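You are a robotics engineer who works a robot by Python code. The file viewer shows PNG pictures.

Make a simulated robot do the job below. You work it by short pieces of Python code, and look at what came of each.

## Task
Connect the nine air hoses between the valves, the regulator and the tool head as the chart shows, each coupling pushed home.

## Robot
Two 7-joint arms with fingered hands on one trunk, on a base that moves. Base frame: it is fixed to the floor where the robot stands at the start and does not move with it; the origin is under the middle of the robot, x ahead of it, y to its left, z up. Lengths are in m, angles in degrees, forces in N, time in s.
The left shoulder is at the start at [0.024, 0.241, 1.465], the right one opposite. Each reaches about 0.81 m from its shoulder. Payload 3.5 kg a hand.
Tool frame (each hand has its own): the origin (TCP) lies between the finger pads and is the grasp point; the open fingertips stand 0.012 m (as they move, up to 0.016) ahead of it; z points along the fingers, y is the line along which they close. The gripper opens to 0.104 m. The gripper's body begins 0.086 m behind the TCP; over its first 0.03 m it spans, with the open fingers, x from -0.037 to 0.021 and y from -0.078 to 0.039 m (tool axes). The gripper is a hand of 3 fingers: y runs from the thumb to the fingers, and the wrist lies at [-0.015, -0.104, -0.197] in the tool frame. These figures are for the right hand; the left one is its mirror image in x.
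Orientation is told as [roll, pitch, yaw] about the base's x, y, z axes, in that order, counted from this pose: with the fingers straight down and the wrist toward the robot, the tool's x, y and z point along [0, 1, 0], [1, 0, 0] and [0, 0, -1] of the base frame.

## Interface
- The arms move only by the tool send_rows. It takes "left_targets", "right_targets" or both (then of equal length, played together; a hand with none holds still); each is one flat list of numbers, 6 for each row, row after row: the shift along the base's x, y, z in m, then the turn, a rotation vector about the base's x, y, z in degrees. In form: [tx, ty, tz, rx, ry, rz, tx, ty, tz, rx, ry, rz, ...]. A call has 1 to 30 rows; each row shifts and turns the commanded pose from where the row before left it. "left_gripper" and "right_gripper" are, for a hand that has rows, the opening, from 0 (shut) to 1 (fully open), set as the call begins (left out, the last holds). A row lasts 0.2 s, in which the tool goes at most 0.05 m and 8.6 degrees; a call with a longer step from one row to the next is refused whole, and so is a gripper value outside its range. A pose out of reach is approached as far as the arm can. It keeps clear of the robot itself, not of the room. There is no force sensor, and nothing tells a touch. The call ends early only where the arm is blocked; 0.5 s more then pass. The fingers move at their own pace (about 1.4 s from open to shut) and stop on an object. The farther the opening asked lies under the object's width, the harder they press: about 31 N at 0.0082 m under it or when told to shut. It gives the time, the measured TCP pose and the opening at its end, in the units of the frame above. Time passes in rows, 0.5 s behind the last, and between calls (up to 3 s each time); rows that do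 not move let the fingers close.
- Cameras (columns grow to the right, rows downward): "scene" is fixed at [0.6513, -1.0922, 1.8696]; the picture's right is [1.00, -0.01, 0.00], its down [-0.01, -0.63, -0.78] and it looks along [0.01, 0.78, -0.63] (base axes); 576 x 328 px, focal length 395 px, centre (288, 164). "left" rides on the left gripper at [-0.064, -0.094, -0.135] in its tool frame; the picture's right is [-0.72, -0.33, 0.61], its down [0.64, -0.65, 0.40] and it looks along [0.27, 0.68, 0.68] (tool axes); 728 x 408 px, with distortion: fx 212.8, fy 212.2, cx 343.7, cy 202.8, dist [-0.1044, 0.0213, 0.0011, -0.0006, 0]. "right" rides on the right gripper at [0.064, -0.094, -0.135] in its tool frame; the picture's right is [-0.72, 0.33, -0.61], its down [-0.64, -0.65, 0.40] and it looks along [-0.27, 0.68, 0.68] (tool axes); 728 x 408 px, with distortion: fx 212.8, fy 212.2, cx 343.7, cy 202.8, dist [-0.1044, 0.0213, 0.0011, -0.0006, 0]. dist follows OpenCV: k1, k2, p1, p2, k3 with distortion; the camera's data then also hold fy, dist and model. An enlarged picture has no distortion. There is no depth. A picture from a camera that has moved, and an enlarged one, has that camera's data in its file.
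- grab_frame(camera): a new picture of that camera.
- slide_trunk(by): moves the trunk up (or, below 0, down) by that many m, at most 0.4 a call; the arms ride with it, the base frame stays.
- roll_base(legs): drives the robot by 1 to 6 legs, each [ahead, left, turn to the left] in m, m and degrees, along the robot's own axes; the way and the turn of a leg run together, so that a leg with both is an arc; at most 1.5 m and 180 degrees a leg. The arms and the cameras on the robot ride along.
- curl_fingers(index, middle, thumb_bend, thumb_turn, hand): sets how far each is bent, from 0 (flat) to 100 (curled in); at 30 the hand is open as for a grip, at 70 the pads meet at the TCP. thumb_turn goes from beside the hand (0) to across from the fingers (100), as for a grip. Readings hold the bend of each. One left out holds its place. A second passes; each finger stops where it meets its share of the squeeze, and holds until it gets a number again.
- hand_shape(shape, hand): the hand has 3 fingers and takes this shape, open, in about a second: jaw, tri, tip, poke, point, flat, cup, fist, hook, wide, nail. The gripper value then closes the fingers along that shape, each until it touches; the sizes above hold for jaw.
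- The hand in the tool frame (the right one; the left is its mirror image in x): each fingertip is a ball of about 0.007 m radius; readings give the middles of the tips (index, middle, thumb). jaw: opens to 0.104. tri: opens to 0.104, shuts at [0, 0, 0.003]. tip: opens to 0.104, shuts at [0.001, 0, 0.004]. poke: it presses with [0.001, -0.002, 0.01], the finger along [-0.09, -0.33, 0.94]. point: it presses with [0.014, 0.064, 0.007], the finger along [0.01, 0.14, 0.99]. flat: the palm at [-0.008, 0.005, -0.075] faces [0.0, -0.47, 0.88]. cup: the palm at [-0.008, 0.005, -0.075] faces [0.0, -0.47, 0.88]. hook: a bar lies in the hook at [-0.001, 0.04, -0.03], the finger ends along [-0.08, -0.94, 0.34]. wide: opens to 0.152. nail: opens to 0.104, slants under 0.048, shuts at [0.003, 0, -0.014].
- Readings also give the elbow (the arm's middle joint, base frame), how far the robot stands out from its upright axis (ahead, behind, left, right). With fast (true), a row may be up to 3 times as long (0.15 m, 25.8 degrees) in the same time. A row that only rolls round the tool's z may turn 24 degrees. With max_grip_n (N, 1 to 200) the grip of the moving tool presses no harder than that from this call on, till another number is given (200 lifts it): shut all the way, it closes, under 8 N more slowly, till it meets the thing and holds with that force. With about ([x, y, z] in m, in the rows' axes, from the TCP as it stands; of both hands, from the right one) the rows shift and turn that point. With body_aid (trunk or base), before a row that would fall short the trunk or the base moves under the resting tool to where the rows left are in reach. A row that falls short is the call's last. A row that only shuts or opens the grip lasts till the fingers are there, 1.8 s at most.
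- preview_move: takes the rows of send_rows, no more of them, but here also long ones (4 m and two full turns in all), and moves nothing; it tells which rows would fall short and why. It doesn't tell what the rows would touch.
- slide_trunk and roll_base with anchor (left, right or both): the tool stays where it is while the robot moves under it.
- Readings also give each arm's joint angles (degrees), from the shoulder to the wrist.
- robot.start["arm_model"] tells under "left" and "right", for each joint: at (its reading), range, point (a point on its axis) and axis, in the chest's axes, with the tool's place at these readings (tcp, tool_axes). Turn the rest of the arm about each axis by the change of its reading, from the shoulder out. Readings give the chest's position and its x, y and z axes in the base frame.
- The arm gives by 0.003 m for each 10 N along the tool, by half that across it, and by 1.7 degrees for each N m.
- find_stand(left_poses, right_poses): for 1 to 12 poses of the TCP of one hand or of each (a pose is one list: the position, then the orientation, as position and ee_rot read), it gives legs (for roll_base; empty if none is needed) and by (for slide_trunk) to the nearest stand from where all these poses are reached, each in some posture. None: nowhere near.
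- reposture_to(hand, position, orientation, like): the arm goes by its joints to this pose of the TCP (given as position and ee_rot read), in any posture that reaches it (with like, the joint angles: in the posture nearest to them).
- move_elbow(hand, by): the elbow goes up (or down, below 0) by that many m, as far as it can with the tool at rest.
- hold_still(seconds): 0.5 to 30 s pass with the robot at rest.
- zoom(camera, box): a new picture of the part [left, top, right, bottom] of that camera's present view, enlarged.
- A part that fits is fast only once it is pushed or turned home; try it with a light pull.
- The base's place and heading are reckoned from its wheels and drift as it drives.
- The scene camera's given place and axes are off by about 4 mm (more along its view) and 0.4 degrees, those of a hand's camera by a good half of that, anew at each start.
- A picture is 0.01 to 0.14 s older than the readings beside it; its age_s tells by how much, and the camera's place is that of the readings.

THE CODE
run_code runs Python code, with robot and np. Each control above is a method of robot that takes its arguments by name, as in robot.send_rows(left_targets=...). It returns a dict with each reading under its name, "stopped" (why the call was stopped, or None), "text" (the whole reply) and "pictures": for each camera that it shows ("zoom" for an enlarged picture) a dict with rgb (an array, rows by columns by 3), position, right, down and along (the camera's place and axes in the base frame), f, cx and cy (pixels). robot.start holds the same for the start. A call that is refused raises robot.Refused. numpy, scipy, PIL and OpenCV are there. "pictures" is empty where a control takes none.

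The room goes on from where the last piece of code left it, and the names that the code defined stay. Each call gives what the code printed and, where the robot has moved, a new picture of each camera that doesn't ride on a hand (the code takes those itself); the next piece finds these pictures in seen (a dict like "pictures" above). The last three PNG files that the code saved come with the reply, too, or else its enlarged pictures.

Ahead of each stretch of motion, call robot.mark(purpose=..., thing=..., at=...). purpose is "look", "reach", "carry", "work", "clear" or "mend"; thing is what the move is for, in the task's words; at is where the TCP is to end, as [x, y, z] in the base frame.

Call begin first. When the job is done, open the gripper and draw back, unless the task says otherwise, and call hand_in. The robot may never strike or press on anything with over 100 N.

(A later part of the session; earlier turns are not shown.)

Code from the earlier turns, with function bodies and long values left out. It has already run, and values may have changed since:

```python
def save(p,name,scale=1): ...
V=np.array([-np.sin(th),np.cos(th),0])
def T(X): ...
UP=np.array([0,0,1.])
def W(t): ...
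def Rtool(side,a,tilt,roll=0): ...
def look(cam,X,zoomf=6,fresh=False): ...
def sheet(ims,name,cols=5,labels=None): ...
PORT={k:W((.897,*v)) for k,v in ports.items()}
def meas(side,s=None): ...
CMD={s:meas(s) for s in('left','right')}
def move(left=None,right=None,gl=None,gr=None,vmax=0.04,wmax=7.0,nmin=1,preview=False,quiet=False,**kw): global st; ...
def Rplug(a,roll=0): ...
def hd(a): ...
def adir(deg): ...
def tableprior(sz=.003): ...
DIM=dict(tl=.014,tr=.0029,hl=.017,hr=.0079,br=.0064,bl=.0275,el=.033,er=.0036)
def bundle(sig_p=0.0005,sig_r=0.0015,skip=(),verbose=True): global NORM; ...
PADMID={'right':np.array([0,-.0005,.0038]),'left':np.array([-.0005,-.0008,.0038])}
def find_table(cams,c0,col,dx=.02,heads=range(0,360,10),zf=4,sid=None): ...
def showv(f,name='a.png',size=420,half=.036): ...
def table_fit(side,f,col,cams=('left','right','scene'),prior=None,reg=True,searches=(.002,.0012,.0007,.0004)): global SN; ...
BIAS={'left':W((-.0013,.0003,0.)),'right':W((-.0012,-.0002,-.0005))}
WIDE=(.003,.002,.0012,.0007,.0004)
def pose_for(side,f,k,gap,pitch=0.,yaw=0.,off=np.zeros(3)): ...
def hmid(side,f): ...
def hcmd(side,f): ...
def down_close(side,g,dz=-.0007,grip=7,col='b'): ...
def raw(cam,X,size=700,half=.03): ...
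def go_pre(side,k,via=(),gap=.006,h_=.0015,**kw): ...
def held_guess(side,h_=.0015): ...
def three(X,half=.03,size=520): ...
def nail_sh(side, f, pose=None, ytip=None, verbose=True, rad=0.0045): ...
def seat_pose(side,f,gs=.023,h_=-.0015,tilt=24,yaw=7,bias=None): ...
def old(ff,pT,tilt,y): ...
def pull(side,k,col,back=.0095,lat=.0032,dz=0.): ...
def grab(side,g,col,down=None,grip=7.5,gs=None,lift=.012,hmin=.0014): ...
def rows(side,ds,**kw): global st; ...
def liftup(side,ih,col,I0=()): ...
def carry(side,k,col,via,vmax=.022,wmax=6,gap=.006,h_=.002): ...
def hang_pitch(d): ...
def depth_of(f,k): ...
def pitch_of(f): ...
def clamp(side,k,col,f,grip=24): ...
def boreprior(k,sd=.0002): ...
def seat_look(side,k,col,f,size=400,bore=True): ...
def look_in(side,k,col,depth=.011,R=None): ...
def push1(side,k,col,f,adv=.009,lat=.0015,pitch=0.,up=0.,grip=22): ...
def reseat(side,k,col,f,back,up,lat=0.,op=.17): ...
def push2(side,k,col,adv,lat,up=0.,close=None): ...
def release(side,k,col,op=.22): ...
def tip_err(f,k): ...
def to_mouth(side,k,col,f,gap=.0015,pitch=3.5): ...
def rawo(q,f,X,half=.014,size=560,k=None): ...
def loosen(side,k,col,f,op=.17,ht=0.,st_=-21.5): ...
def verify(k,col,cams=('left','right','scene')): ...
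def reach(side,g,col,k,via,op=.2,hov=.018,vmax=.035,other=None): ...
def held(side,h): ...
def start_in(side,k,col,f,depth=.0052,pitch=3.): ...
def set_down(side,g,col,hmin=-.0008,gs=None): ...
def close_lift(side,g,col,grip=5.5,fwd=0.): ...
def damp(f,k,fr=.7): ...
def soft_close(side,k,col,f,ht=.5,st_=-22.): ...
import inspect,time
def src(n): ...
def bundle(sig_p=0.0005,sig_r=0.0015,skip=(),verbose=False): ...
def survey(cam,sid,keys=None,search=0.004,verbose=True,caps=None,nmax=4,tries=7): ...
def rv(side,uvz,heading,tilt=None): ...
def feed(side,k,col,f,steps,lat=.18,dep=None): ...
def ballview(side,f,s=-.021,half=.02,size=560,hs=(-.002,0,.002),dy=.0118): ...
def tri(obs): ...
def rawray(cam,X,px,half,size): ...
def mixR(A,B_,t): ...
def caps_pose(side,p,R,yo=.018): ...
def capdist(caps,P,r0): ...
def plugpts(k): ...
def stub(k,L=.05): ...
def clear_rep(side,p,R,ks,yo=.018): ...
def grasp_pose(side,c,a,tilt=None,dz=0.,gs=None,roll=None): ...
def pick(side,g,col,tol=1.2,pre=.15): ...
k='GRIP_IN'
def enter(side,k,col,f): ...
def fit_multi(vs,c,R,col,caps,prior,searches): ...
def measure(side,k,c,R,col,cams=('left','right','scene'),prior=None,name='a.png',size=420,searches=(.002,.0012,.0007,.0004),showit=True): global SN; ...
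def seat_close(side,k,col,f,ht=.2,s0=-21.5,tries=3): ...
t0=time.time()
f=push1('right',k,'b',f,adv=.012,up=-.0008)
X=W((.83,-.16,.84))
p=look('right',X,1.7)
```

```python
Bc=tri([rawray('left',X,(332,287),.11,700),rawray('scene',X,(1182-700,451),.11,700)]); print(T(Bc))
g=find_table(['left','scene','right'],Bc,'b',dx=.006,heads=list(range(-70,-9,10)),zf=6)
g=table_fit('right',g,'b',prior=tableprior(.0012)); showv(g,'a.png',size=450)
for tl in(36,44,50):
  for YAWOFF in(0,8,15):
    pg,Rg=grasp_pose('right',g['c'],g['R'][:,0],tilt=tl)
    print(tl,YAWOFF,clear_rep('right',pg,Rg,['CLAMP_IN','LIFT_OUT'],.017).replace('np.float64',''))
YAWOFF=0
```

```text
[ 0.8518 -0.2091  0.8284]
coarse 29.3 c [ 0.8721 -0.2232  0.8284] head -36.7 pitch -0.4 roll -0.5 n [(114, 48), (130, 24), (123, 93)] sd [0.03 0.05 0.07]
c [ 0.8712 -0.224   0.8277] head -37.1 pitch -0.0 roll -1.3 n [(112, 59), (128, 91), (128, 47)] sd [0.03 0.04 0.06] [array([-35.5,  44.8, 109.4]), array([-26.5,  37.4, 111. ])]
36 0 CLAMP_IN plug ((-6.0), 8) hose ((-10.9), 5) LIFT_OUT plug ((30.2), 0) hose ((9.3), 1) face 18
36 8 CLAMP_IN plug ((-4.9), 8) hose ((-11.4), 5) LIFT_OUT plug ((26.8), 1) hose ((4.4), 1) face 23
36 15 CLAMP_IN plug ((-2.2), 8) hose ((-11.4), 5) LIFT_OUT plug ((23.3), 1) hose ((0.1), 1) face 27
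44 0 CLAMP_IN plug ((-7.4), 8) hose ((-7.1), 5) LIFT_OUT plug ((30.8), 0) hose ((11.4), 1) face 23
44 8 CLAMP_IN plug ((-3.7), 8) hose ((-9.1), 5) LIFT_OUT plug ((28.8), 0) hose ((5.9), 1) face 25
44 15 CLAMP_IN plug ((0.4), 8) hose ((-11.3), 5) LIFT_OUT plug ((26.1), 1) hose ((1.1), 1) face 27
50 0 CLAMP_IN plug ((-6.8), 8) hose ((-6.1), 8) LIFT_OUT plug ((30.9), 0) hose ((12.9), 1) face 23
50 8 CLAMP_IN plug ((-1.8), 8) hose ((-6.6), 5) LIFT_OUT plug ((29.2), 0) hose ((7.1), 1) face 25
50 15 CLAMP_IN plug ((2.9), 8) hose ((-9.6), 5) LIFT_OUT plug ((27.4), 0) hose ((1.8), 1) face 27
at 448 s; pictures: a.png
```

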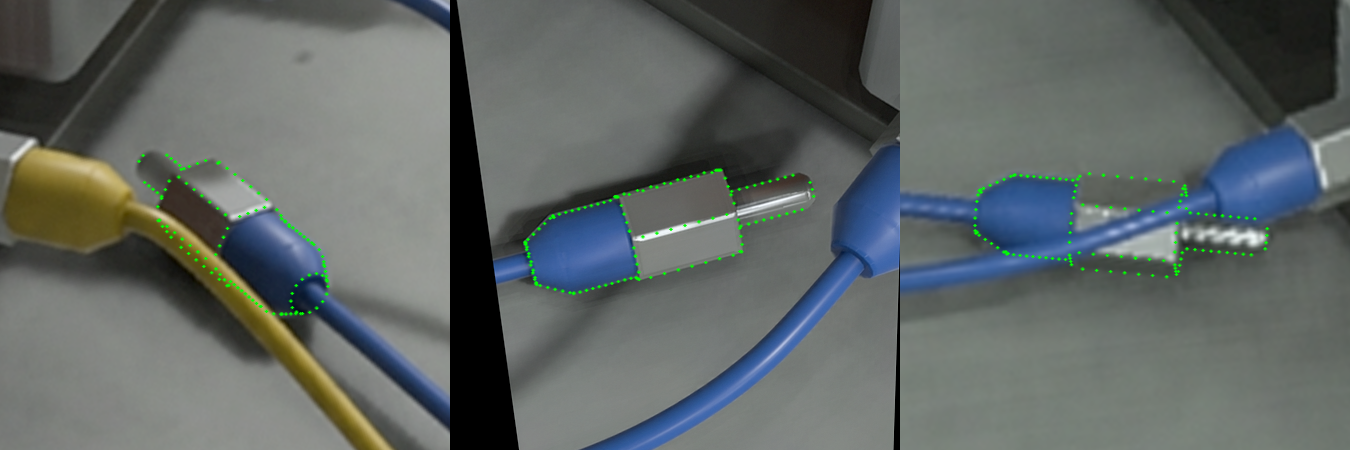

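```python
YAWOFF=16.; TILT=51; GS=.0225; k='GRIP_IN'
pg,Rg=grasp_pose('right',g['c'],g['R'][:,0]); print(clear_rep('right',pg,Rg,['CLAMP_IN','LIFT_OUT'],.017))
via=[rv('right',(.845,-.195,.91),-8,36)]
robot.mark(purpose='mend',thing='blue hose coupling for GRIP IN',at=[float(x) for x in pg])
move(right=via+[(pg+UP*.04-NORM*.004-V*.002,Rg),(pg+UP*.016,Rg)],gr=.2,max_grip_n=200,vmax=.014,wmax=4)
g=table_fit('right',g,'b',prior=tableprior(.0012),searches=WIDE); print(hcmd('right',g),hmid('right',g)); showv(g,'a.png',size=450)
sheet(three(meas('right')[0],half=.055),'b.png',3)
```

```text
CLAMP_IN plug (np.float64(4.8), 8) hose (np.float64(-9.3), 5) LIFT_OUT plug (np.float64(28.0), 0) hose (np.float64(1.9), 1) face 28
r T [ 0.8508 -0.2091  0.8468] err mm [ 0.2 -0.2 -0.6] deg [ 0.04 -0.45 -0.16] gap 0.0193 idx [ 0.5 16.9  3.7] thb [  0.  -17.6   3. ] elb [ 0.52 -0.42  1.15] q [ 48  35 -92  77 -34 -25  42]
c [ 0.871  -0.2238  0.8274] head -35.1 pitch -0.5 roll -3.2 n [(28, 12), (92, 50), (70, 27)] sd [0.09 0.11 0.09] [array([-26.4,  17.5,  16.4]), array([-18.4, -16.1,  16.6])]
[-22.2   0.5  17.7] [-21.9   0.7  16.4]
at 451 s; pictures: scene, a.png, b.png
```

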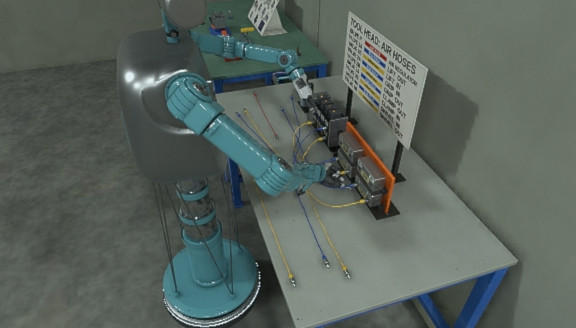

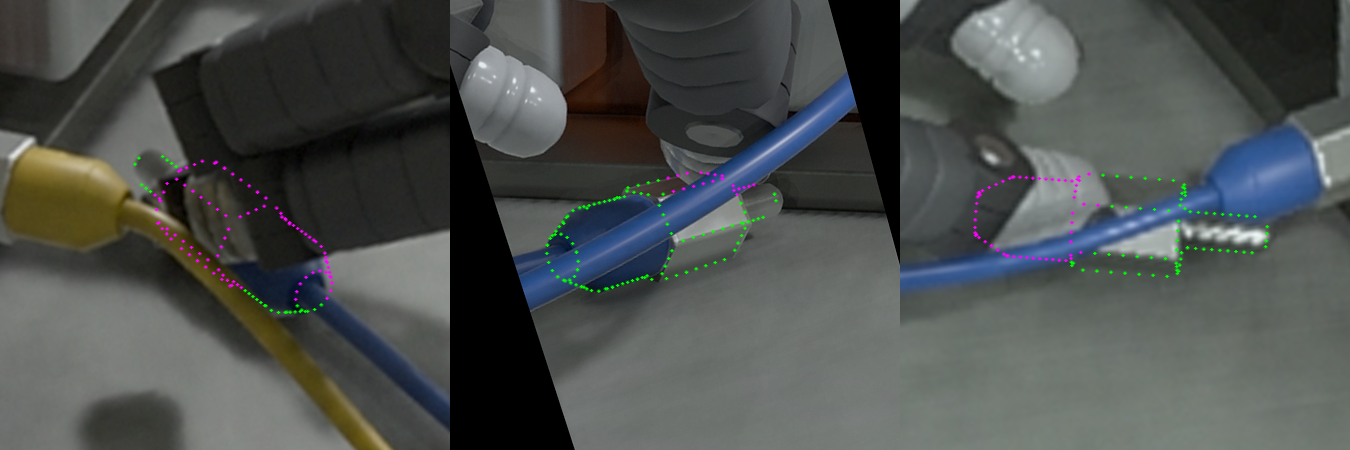

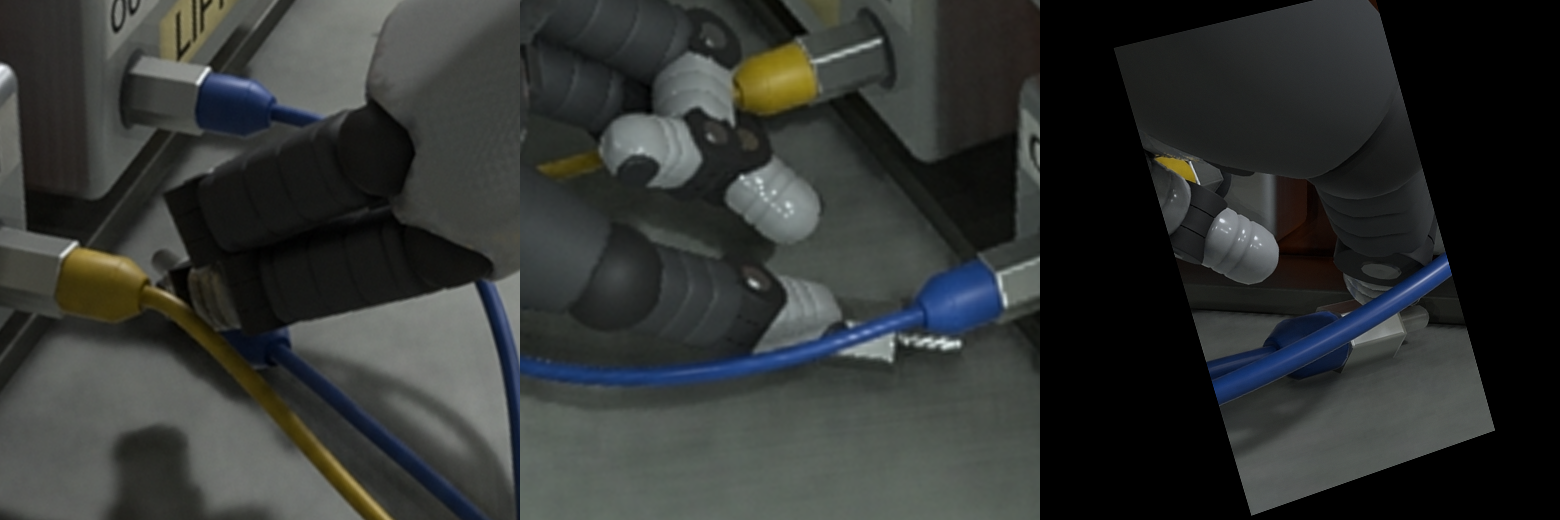

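```python
t0=time.time()
h,ok=pick('right',g,'b',pre=.165); print(ok,time.time()-t0)
sheet(ballview('right',h,size=450,half=.025,s=-.0225),'b.png',3)
```

```text
shift [ -0.9  -0.2 -17.4]
r T [ 0.8501 -0.209   0.8305] err mm [0.5 0.2 0.5] deg [-0.   -0.32 -0.01] gap 0.0193 idx [ 0.5 16.9  3.7] thb [  0.  -17.6   3. ] elb [ 0.51 -0.41  1.13] q [ 45  34 -88  72 -41 -20  46]
c [ 0.8715 -0.2242  0.8273] head -38.3 pitch 1.0 roll -2.6 n [(21, 8), (54, 38), (97, 47)] sd [0.08 0.1  0.09] [array([-29.2,  15.8,   1. ]), array([-18. , -16.9,   1. ])]
open [-23.3  -1.5   1.1] [-23.1  -0.5   0.9]
r T [ 0.8495 -0.2089  0.8308] err mm [-0.1  0.3  0.8] deg [-0.   -0.32 -0.01] gap 0.015 idx [ 0.5 13.1  3. ] thb [ -0.6 -13.6   3. ] elb [ 0.51 -0.41  1.13] q [ 45  34 -88  72 -41 -20  46]
r T [ 0.8519 -0.2086  0.8311] err mm [2.3 0.6 0.6] deg [-0.   -0.32 -0.01] gap 0.0082 idx [ 1.  10.5  4.1] thb [  0.2 -13.2   3. ] elb [ 0.51 -0.41  1.13] q [ 45  34 -88  72 -41 -20  46]
r T [ 0.852  -0.2099  0.8472] err mm [ 2.4 -0.7  0.7] deg [-0.   -0.32 -0.01] gap 0.0082 idx [ 1.  10.5  4.1] thb [  0.2 -13.2   3. ] elb [ 0.52 -0.42  1.14] q [ 48  36 -90  76 -36 -22  42]
c [ 0.8737 -0.2234  0.8432] head -31.1 pitch 0.6 roll -10.6 n [(25, 3), (42, 19), (89, 42)] sd [0.11 0.13 0.12] [array([-25.6,  11.3,   0.5]), array([-21. , -12. ,   1.4])]
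[-22.9   0.6   1.3]
tips apart 23.7
True 52.02947425842285
at 456 s; pictures: scene, a.png, b.png
```

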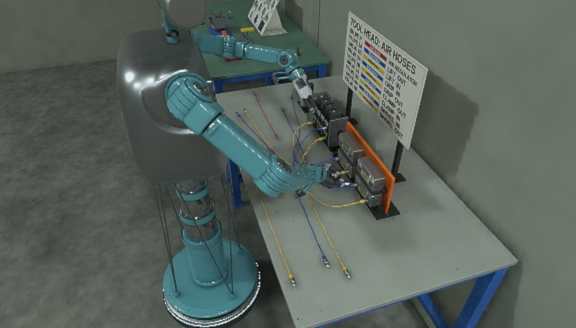

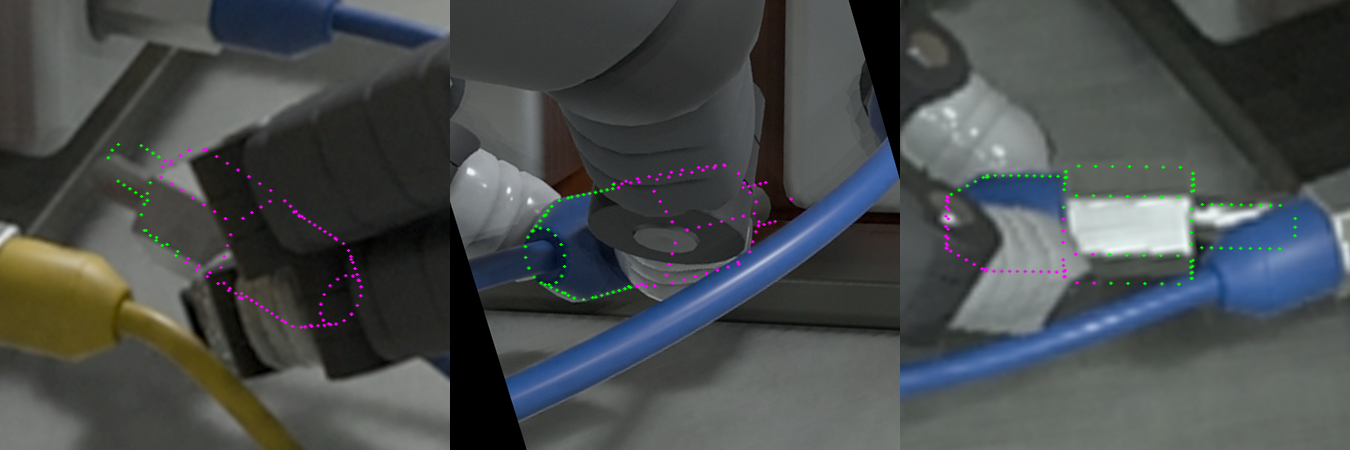

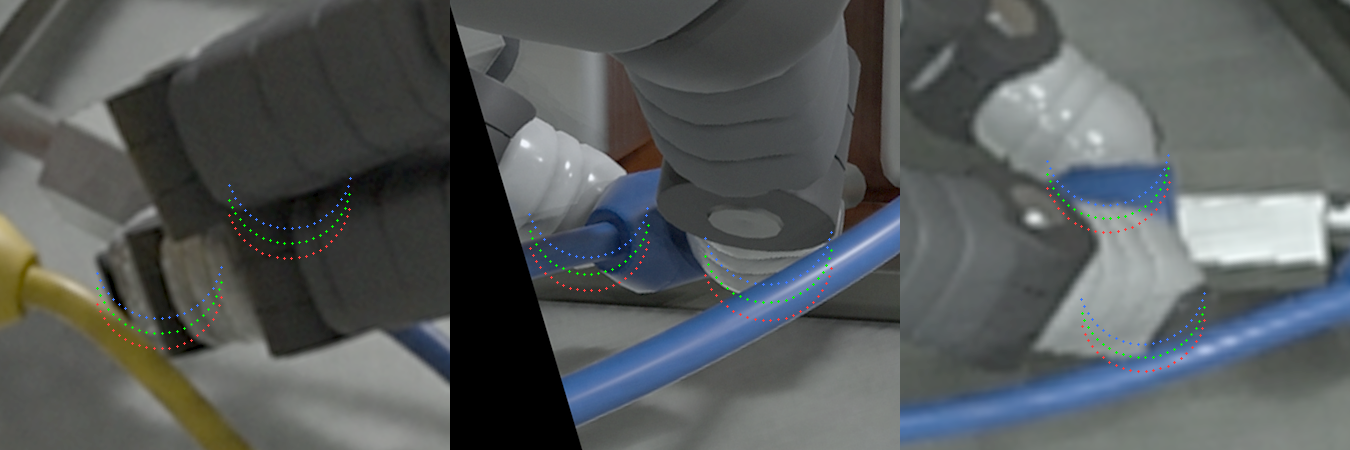

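```python
t0=time.time(); k='GRIP_IN'; YAWOFF=0.; GS=.0215
t1,pred=pose_for('right',h,k,.007,pitch=2); pc,Rc=CMD['right']
wp=[(pc+UP*.02+V*.001,Rc),(pc+UP*.05-NORM*.008+V*.010,mixR(Rc,t1[1],.25)),(t1[0]-NORM*.012-UP*.008,mixR(Rc,t1[1],.92)),t1]
robot.mark(purpose='carry',thing='blue hose coupling to GRIP IN',at=[float(x) for x in t1[0]])
r=move(right=wp,preview=True,vmax=.009,wmax=3.5)
if 'every row' in r['text']:
    move(right=wp,vmax=.009,wmax=3.5)
    f=seat_look('right',k,'b',dict(c=pred[0],R=pred[1]),bore=False); print(held('right',None),time.time()-t0)
    sheet(ballview('right',f,size=450,half=.025,s=-.0225),'b.png',3)
```

```text
14 rows; every row is in reach
right fingertips at the last pose, as now bent (base frame): [[0.857, 0.099, 0.936], [0.831, 0.067, 0.978], [0.869, 0.078, 0.937]]
r T [ 0.8488 -0.1701  0.9397] err mm [2.5 0.3 0.4] deg [ 0.24 -0.2  -0.09] gap 0.0081 idx [ 1.  10.5  4.1] thb [  0.2 -13.2   3. ] elb [ 0.54 -0.46  1.21] q [ 64  44 -97  84 -29   8  30]
GRIP_IN: tip gap 7.7 lateral 3.13 up 0.42 (sd 0.14 0.09) yaw 4.4 pitch 2.8 n [(71, 36), (46, 25), (61, 41)]
[-21.8  -0.9   0.6] [-24.4  -0.6   1.6]
nail offset (x,z) 0.0 -1.0 score 470 -> pad s -25.2 h 2.1
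tips apart 23.7
True 29.887866735458374
at 459 s; pictures: scene, a.png, b.png
```

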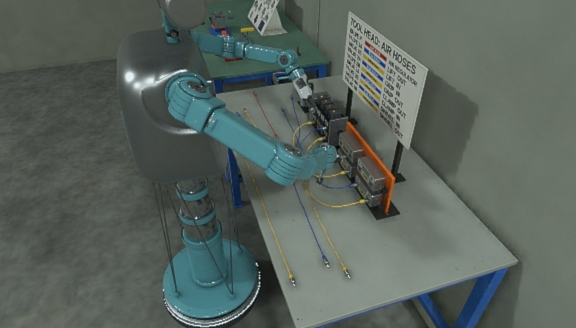

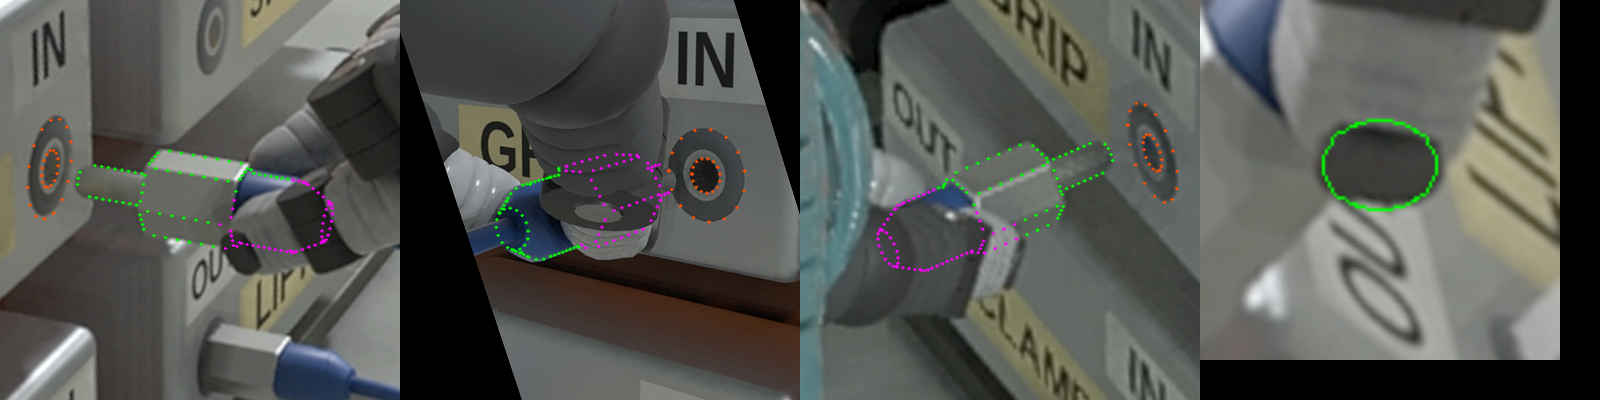

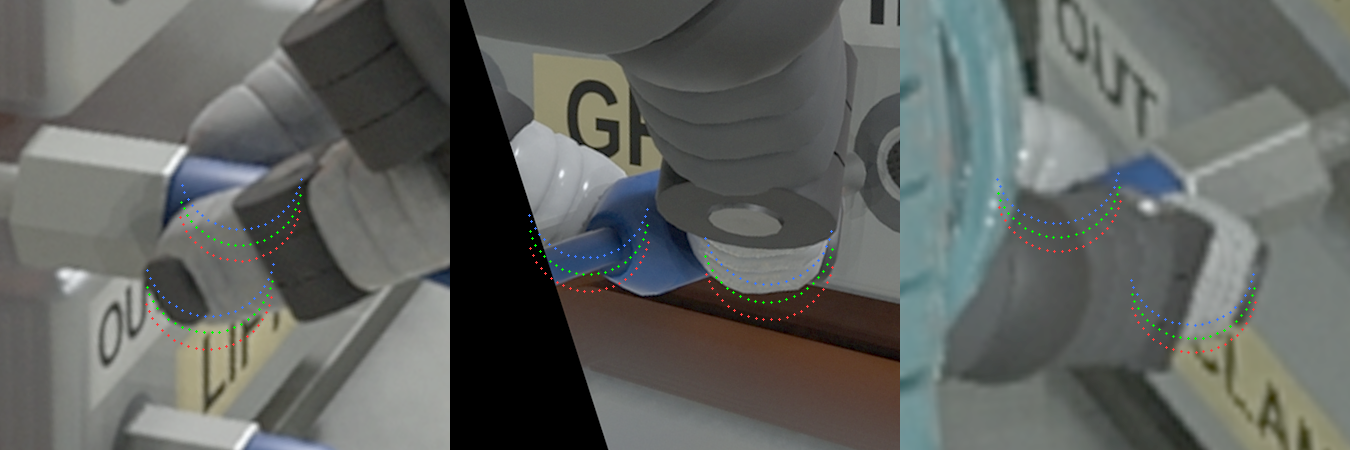

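```python
def enter(side,k,col,f,pitch=1.5,dep=.0027):
    f=to_mouth(side,k,col,f,gap=.0012,pitch=pitch); e=tip_err(f,k); print('err',e)
    if np.hypot(e[1],e[2])>1.9 or not held(side,None): print('HOLD'); f['bad']=1; return f
    lag=(T(meas(side)[0]-CMD[side][0])[0]-T(BIAS[side])[0]); print('lead %.1f'%(lag*1000))
    f=start_in(side,k,col,damp(f,k,.75),depth=dep+np.clip(lag-.001,-.001,.0008),pitch=pitch)
    sheet(ballview(side,f,size=450,half=.025,s=-.0225),'b.png',3)
    return f
t0=time.time()
f=enter('right',k,'b',f); print(depth_of(f,k),held('right',None),time.time()-t0)
```

```text
r T [ 0.854  -0.1704  0.9397] err mm [ 1.3  0.  -0.1] deg [-0.02 -0.24 -0.05] gap 0.0081 idx [ 1.  10.5  4.1] thb [  0.2 -13.2   3. ] elb [ 0.55 -0.46  1.22] q [  67   43 -101   85  -28    2   34]
GRIP_IN: tip gap 1.3 lateral 0.01 up 0.04 (sd 0.16 0.10) yaw 1.1 pitch 2.0 n [(70, 34), (42, 16), (65, 51)]
[-23.6   0.8   0.5] [-24.3   0.2   1.9]
nail offset (x,z) -1.0 -0.4 score 473 -> pad s -24.9 h 2.3
err [1.3164 0.0081 0.0357]
tips apart 23.7
lead 1.3
r T [ 0.8579 -0.1705  0.9402] err mm [ 0.9 -0.9 -0.1] deg [ 0.2  -0.33 -0.07] gap 0.0081 idx [ 1.  10.5  4.1] thb [  0.2 -13.2   3. ] elb [ 0.55 -0.45  1.22] q [  68   42 -102   84  -27    1   35]
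GRIP_IN: tip gap -1.7 lateral -0.09 up 0.41 (sd 0.12 0.08) yaw 0.7 pitch 2.8 n [(69, 36), (46, 22), (64, 50)]
[-21.6   0.2   2.2] [-22.9   0.7   2.6]
nail offset (x,z) -0.2 0.4 score 437 -> pad s -23.6 h 1.9
tips apart 23.7
0.0016608022929782776 True 61.79819107055664
at 461 s; pictures: scene, a.png, b.png
```

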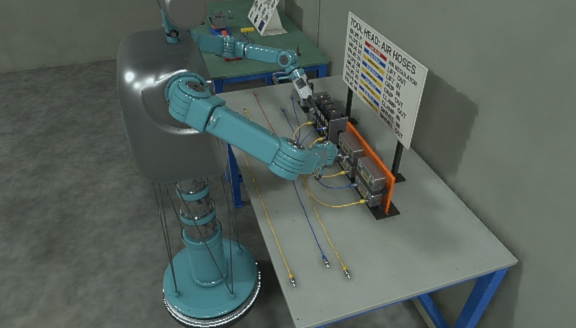

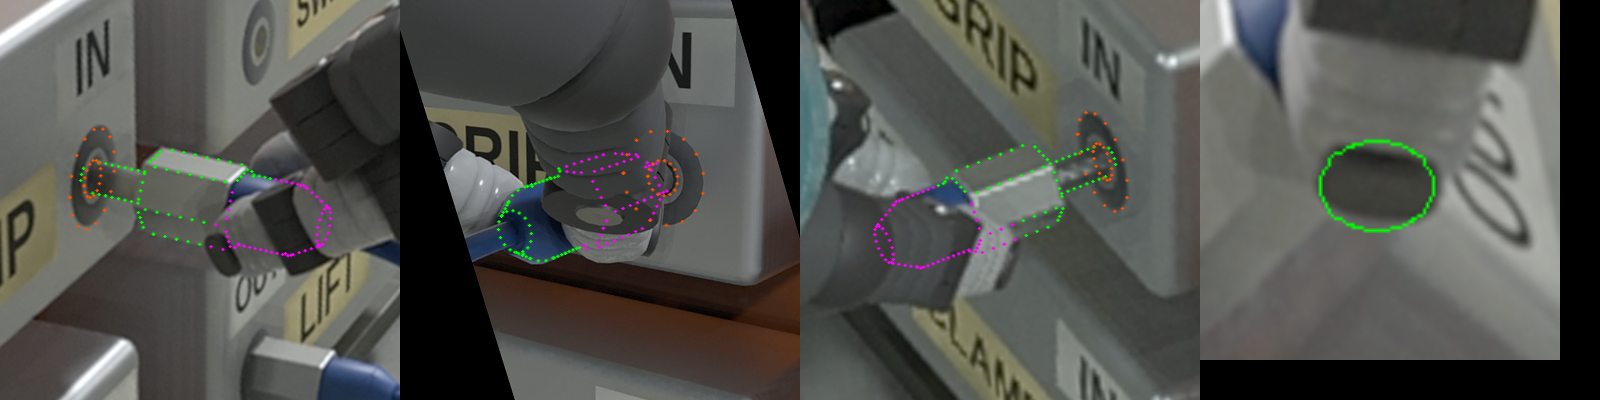

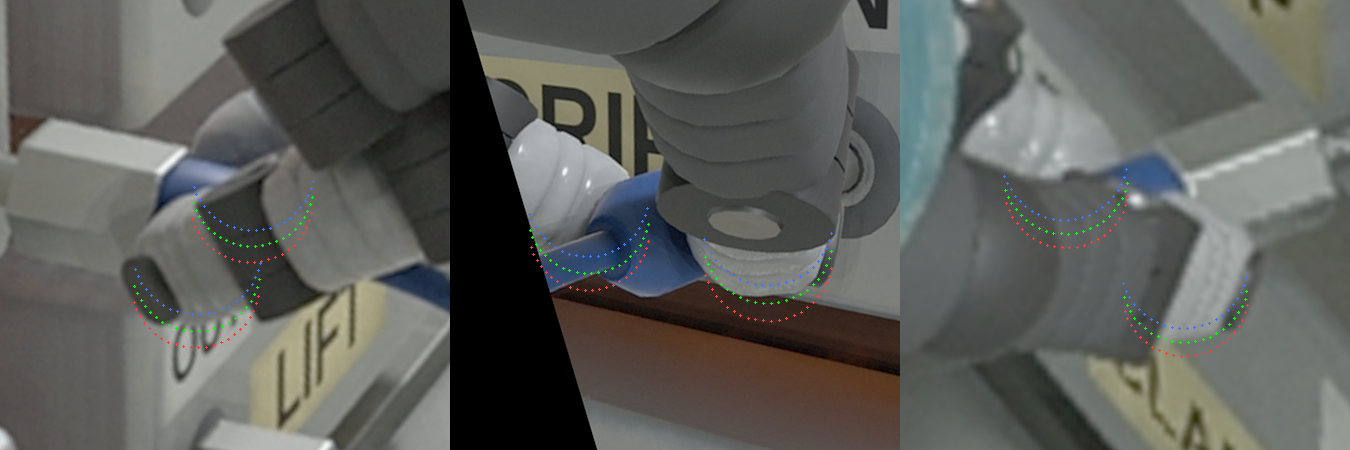

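```python
def step(side,k,col,f,adv,grip,lat=0.,up=0.,pre=0,dexp=None):
    m=1 if side=='right' else -1; n=max(1,int(np.ceil(adv/.0025))); d=(NORM*adv-V*lat*m+UP*up)/n
    rows(side,[np.zeros(3)]*pre+[d]*n,**{side+'_gripper':0.},max_grip_n=grip)
    dd=(dexp-depth_of(f,k)) if dexp else adv*.5
    f=seat_look(side,k,col,dict(c=f['c']+NORM*dd,R=f['R']))
    sheet(ballview(side,f,size=450,half=.025,s=-.0215),'b.png',3); print('depth %.1f'%(depth_of(f,k)*1000),held(side,None)); return f
t0=time.time()
f=step('right',k,'b',f,.0022,10,up=-.0002,pre=1,dexp=.0032); print(time.time()-t0)
```

```text
r T [ 0.8585 -0.1678  0.9393] err mm [-0.8  1.9 -0.8] deg [ 0.2  -0.33 -0.07] gap 0.0073 idx [ 0.7 10.   4. ] thb [  0.2 -13.2   3. ] elb [ 0.55 -0.45  1.22] q [  68   42 -102   84  -26    1   35]
GRIP_IN: tip gap -3.4 lateral -0.09 up 0.65 (sd 0.13 0.09) yaw -0.3 pitch 2.3 n [(70, 35), (35, 24), (66, 41)]
[-23.3   1.5   0.7] [-22.4   0.    1.8]
nail offset (x,z) -2.8 -1.4 score 427 -> pad s -24.7 h 3.6
tips apart 23.2
depth 3.4 True
38.56639814376831
at 461 s; pictures: scene, a.png, b.png
```

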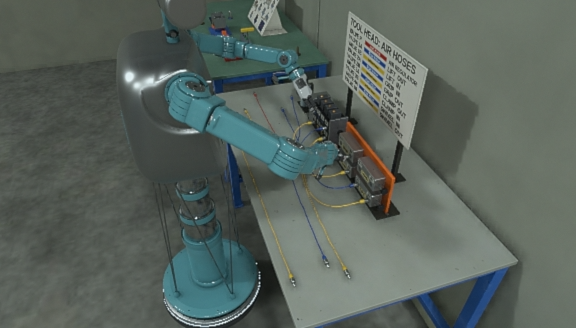

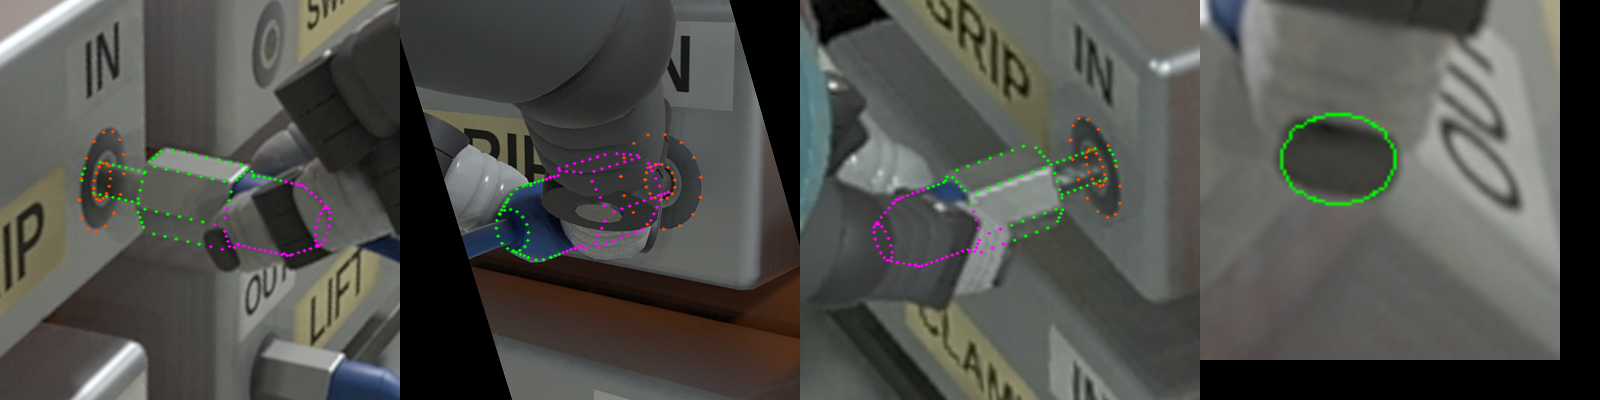

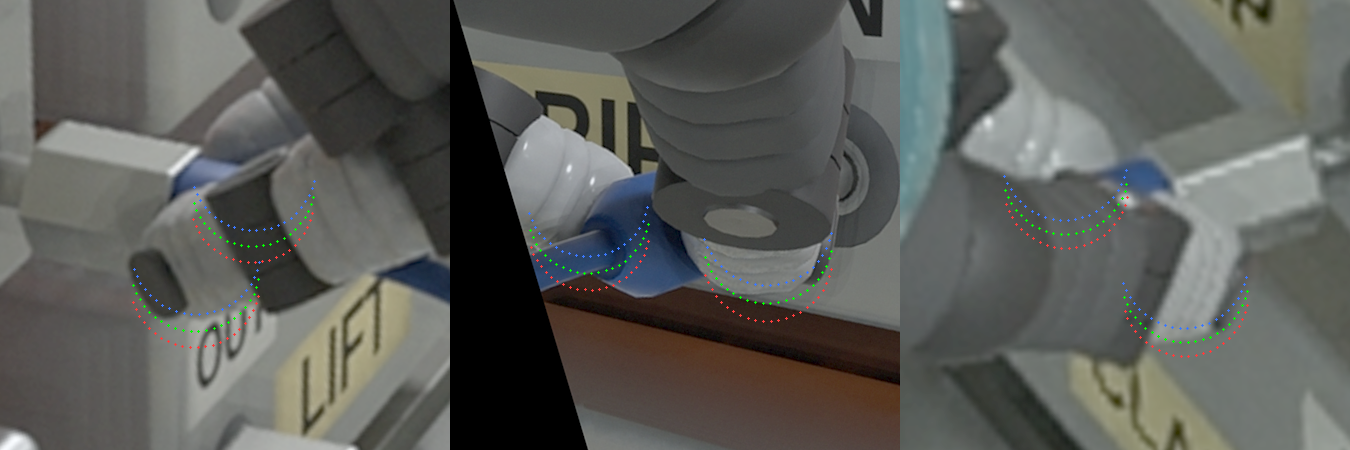

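```python
t0=time.time()
f=step('right',k,'b',f,.0025,13,up=-.0004,pre=1,dexp=.0045); print(time.time()-t0)
```

```text
r T [ 0.86   -0.1692  0.9396] err mm [-1.7  0.5 -0.1] deg [ 0.2  -0.33 -0.07] gap 0.0066 idx [ 0.7 10.   4. ] thb [  0.2 -12.6   2.9] elb [ 0.55 -0.45  1.22] q [  68   42 -102   83  -26    2   35]
GRIP_IN: tip gap -3.5 lateral -0.21 up 0.65 (sd 0.13 0.09) yaw -0.2 pitch 3.7 n [(67, 32), (39, 19), (64, 41)]
[-21.6   0.3   2. ] [-20.    0.2   2.1]
nail offset (x,z) -2.0 -0.8 score 420 -> pad s -23.3 h 3.7
tips apart 22.6
depth 3.5 True
31.81688928604126
at 462 s; pictures: scene, a.png, b.png
```

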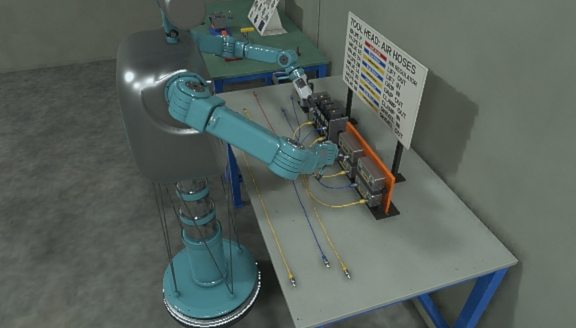

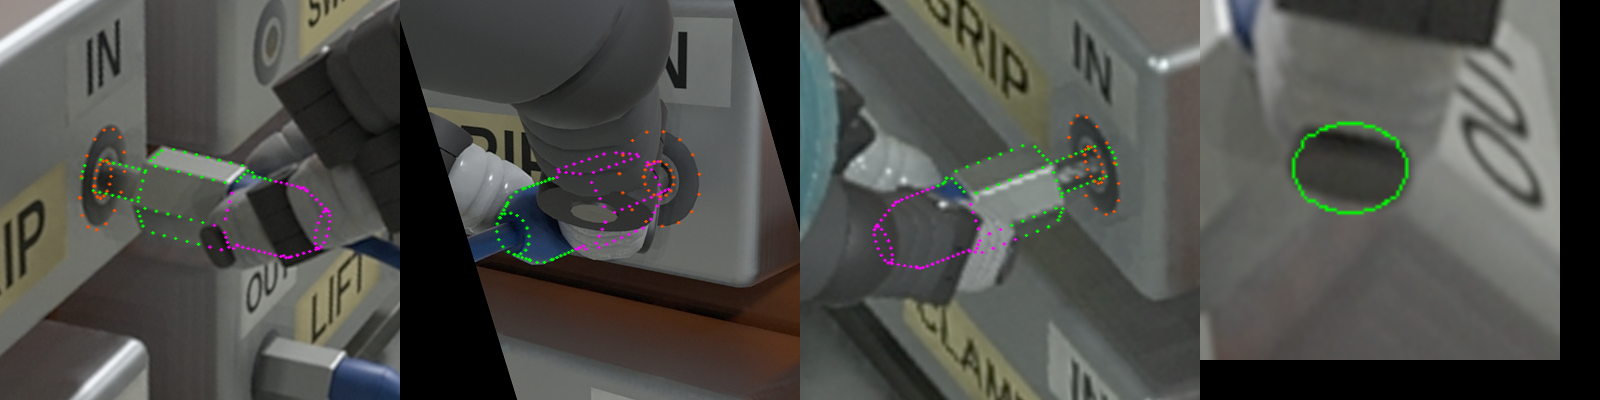

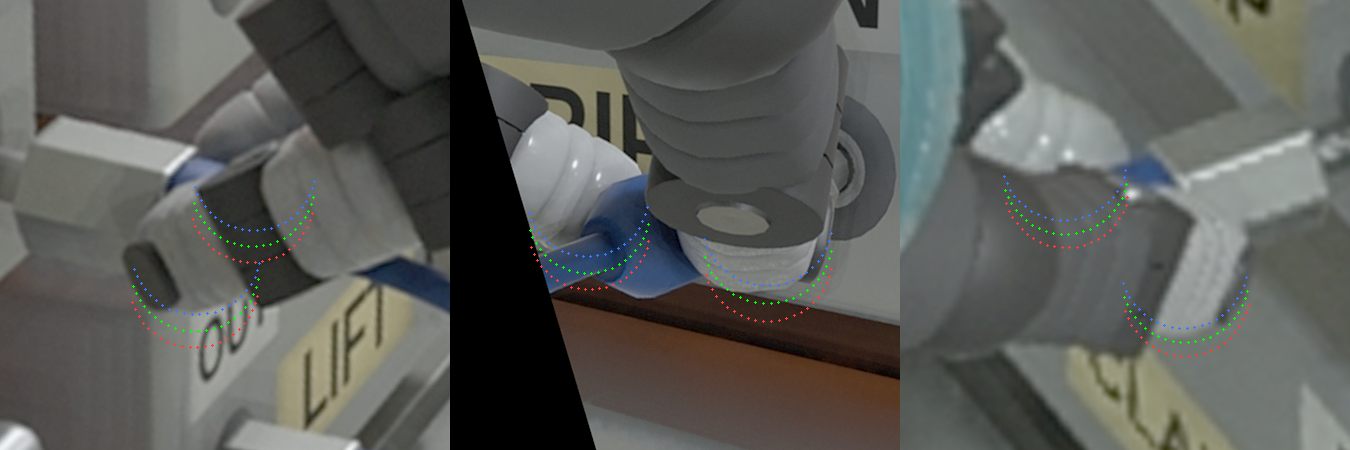

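```python
def loosen2(side,k,col,f,h0,s0,op=.19,ht=.1,st_=-21.7,back=0.,tilt0=23):
    pc,Rc=CMD[side]; m=1 if side=='right' else -1; d=depth_of(f,k); hp=np.interp(d*1000,[2.3,2.7,3.3,4.,6.1,8.7,10],[13,10.3,7.3,6.2,4.4,2.1,1.2])
    drop=max(0,np.radians(hp-pitch_of(f)))*(.0345-d/2)
    Rn=Rtool(side,adir(hd(NORM)+7*m),tilt0+hp)
    X=pc+Rc@PADMID[side]-NORM*back-UP*(drop+(h0-ht)/1000)+NORM*((st_-s0)/1000)
    X=X-V*(hcmd(side,f)[1]*.5+hmid(side,f)[1]*.5)/1000*.7
    if back>.001: move(**{side:[(pc-NORM*back*.8,Rc)]},vmax=.005,quiet=True); pc=CMD[side][0]
    move(**{side:[(pc,Rc)],'g'+side[0]:op},max_grip_n=200,quiet=True)
    move(**{side:[(X-Rn@PADMID[side],Rn)]},vmax=.004,wmax=4)
    a=NORM*np.cos(np.radians(hp))+UP*np.sin(np.radians(hp))
    f=seat_look(side,k,col,dict(c=PORT[k]+a*(d-DIM['tl']),R=Rplug(a,np.arctan2(f['R'][2,1],f['R'][2,2]))))
    sheet(ballview(side,f,size=450,half=.025,s=-.0215,dy=.017),'b.png',3); return f
t0=time.time()
f=loosen2('right',k,'b',f,h0=2.0,s0=-21.6,back=.0028); print(time.time()-t0)
```

```text
r T [ 0.8619 -0.1696  0.9361] err mm [ 2.   0.1 -0.8] deg [-0.29 -0.09 -0.17] gap 0.0177 idx [ 0.1 16.9  3.4] thb [ -0.7 -17.7   2.7] elb [ 0.6  -0.41  1.28] q [  88   30 -127   72  -15   17   55]
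GRIP_IN: tip gap -4.4 lateral -0.20 up 0.70 (sd 0.15 0.11) yaw -0.2 pitch 4.7 n [(65, 47), (53, 37), (30, 8)]
[-22.9   0.9  -2.1] [-24.1   0.1  -0.8]
nail offset (x,z) -1.6 -1.0 score 384 -> pad s -24.5 h -0.5
34.56778883934021
at 466 s; pictures: scene, a.png, b.png
```

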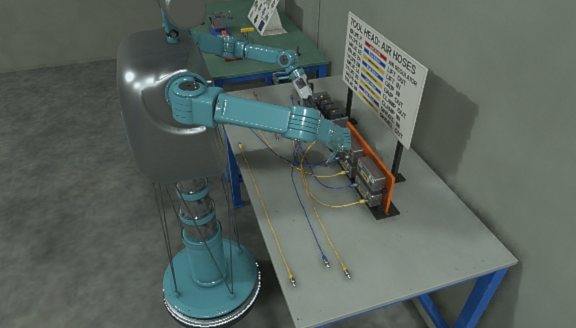

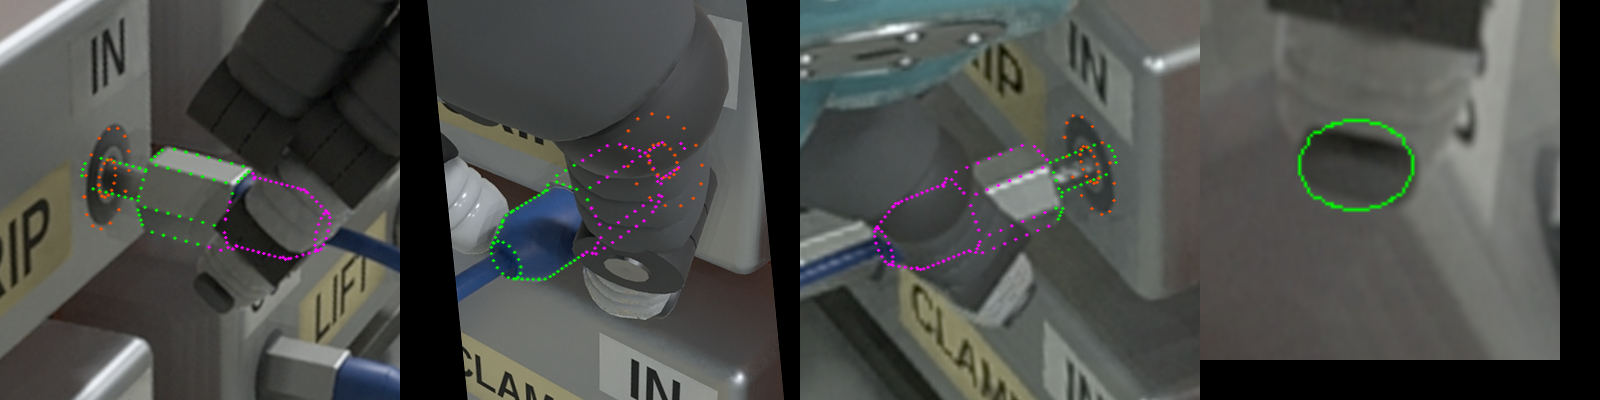

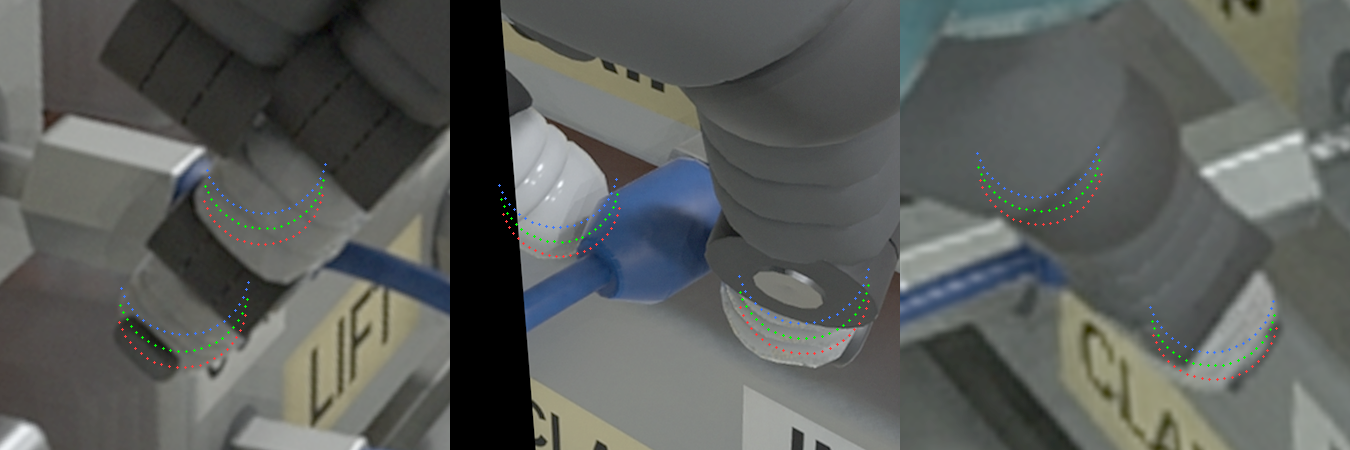

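```python
t0=time.time()
f=seat_close('right',k,'b',f,ht=.1,tries=2); print(time.time()-t0)
```

```text
r T [ 0.8626 -0.1691  0.9372] err mm [ 1.7  0.6 -1.5] deg [-0.19 -0.08 -0.17] gap 0.0157 idx [ 0.1 15.5  4. ] thb [ -0.1 -16.3   3.3] elb [ 0.6  -0.4   1.29] q [  88   30 -127   72  -15   18   55]
GRIP_IN: tip gap -4.2 lateral -0.13 up 0.69 (sd 0.16 0.12) yaw -0.4 pitch 4.6 n [(55, 36), (51, 32), (24, 6)]
[-21.5   0.7  -1.2] [-22.7  -0.2   0.9]
nail offset (x,z) -2.4 -2.0 score 374 -> pad s -23.1 h 1.7
r T [ 0.8631 -0.1701  0.939 ] err mm [ 2.3 -0.4 -0.7] deg [-0.19 -0.08 -0.17] gap 0.0156 idx [ 0.1 15.5  4. ] thb [ -0.1 -16.3   3.3] elb [ 0.6  -0.4   1.29] q [  88   30 -127   72  -15   18   55]
GRIP_IN: tip gap -4.2 lateral -0.13 up 0.65 (sd 0.16 0.11) yaw -0.4 pitch 4.4 n [(57, 40), (55, 38), (20, 4)]
[-20.9  -0.4   0.1] [-22.8  -0.2   1.8]
nail offset (x,z) -1.6 -1.0 score 384 -> pad s -22.8 h 2.2
r T [ 0.8627 -0.1702  0.939 ] err mm [ 2.  -0.5 -0.7] deg [-0.19 -0.08 -0.27] gap 0.0067 idx [ 1.  10.3  4.5] thb [ -0.1 -12.6   3.1] elb [ 0.6  -0.4   1.29] q [  88   31 -127   73  -15   17   55]
GRIP_IN: tip gap -3.6 lateral -0.15 up 0.49 (sd 0.14 0.10) yaw 1.7 pitch 4.1 n [(58, 29), (45, 32), (25, 10)]
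[-20.6   0.8   0.1] [-22.1   1.2   1.8]
nail offset (x,z) -1.0 -1.6 score 422 -> pad s -22.0 h 2.3
87.20364546775818
at 468 s; pictures: scene, a.png, b.png
```

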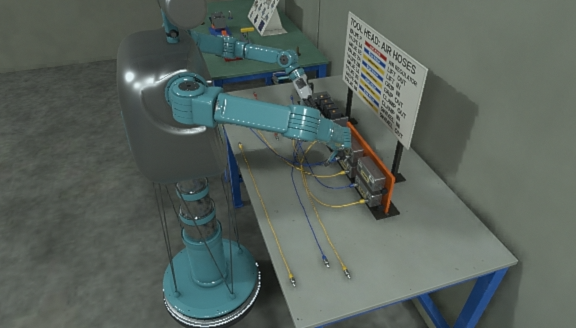

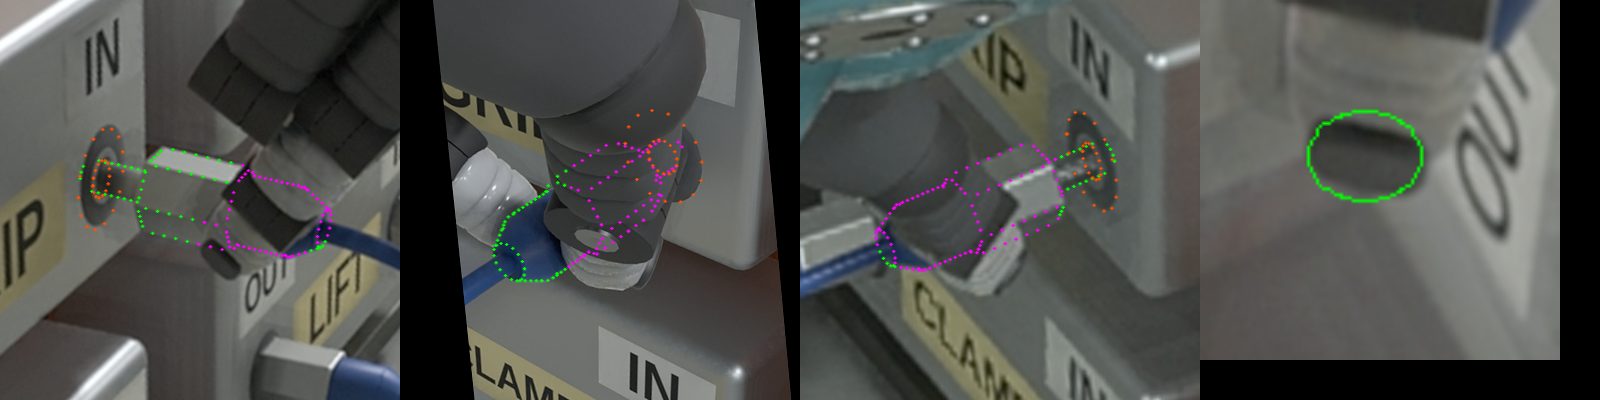

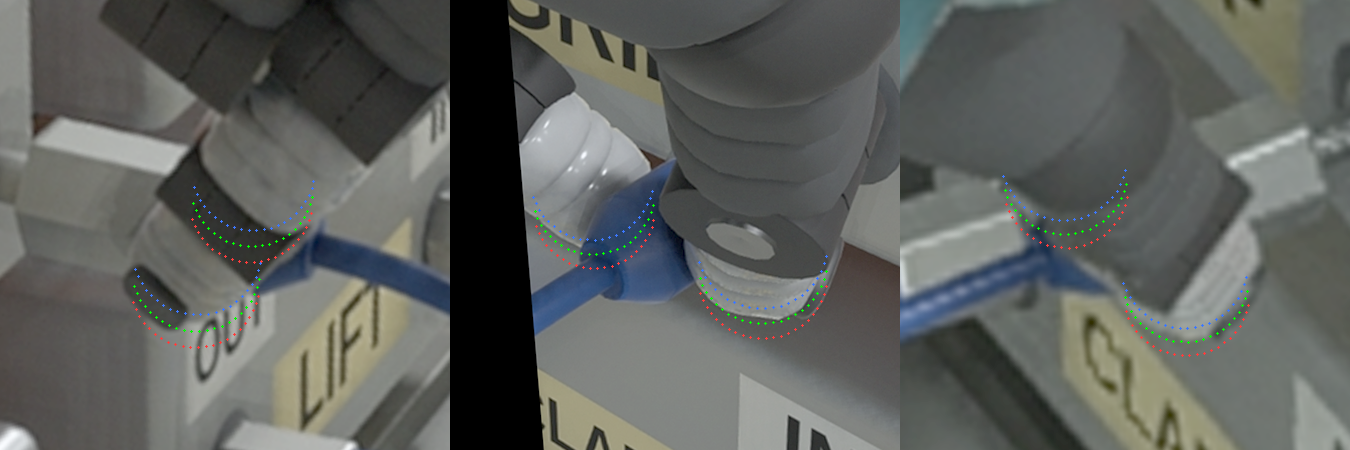

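```python
t0=time.time()
f=step('right',k,'b',f,.006,22,up=.0002,lat=.0002,pre=1,dexp=.006); print(time.time()-t0)
```

```text
r T [ 0.8641 -0.171   0.939 ] err mm [-2.7 -1.  -0.9] deg [-0.23  0.22 -0.07] gap 0.0063 idx [2.2 9.7 4.5] thb [  2.1 -11.4   3.5] elb [ 0.6  -0.4   1.29] q [  88   30 -127   71  -15   19   55]
GRIP_IN: tip gap -4.9 lateral -0.05 up 0.57 (sd 0.16 0.11) yaw -0.2 pitch 6.4 n [(66, 47), (42, 20), (24, 7)]
[-19.9  -1.1   2.6] [-17.4  -0.3   2.8]
nail offset (x,z) -0.8 0.2 score 395 -> pad s -21.9 h 2.0
tips apart 21.1
depth 4.9 True
26.42752766609192
at 470 s; pictures: scene, a.png, b.png
```

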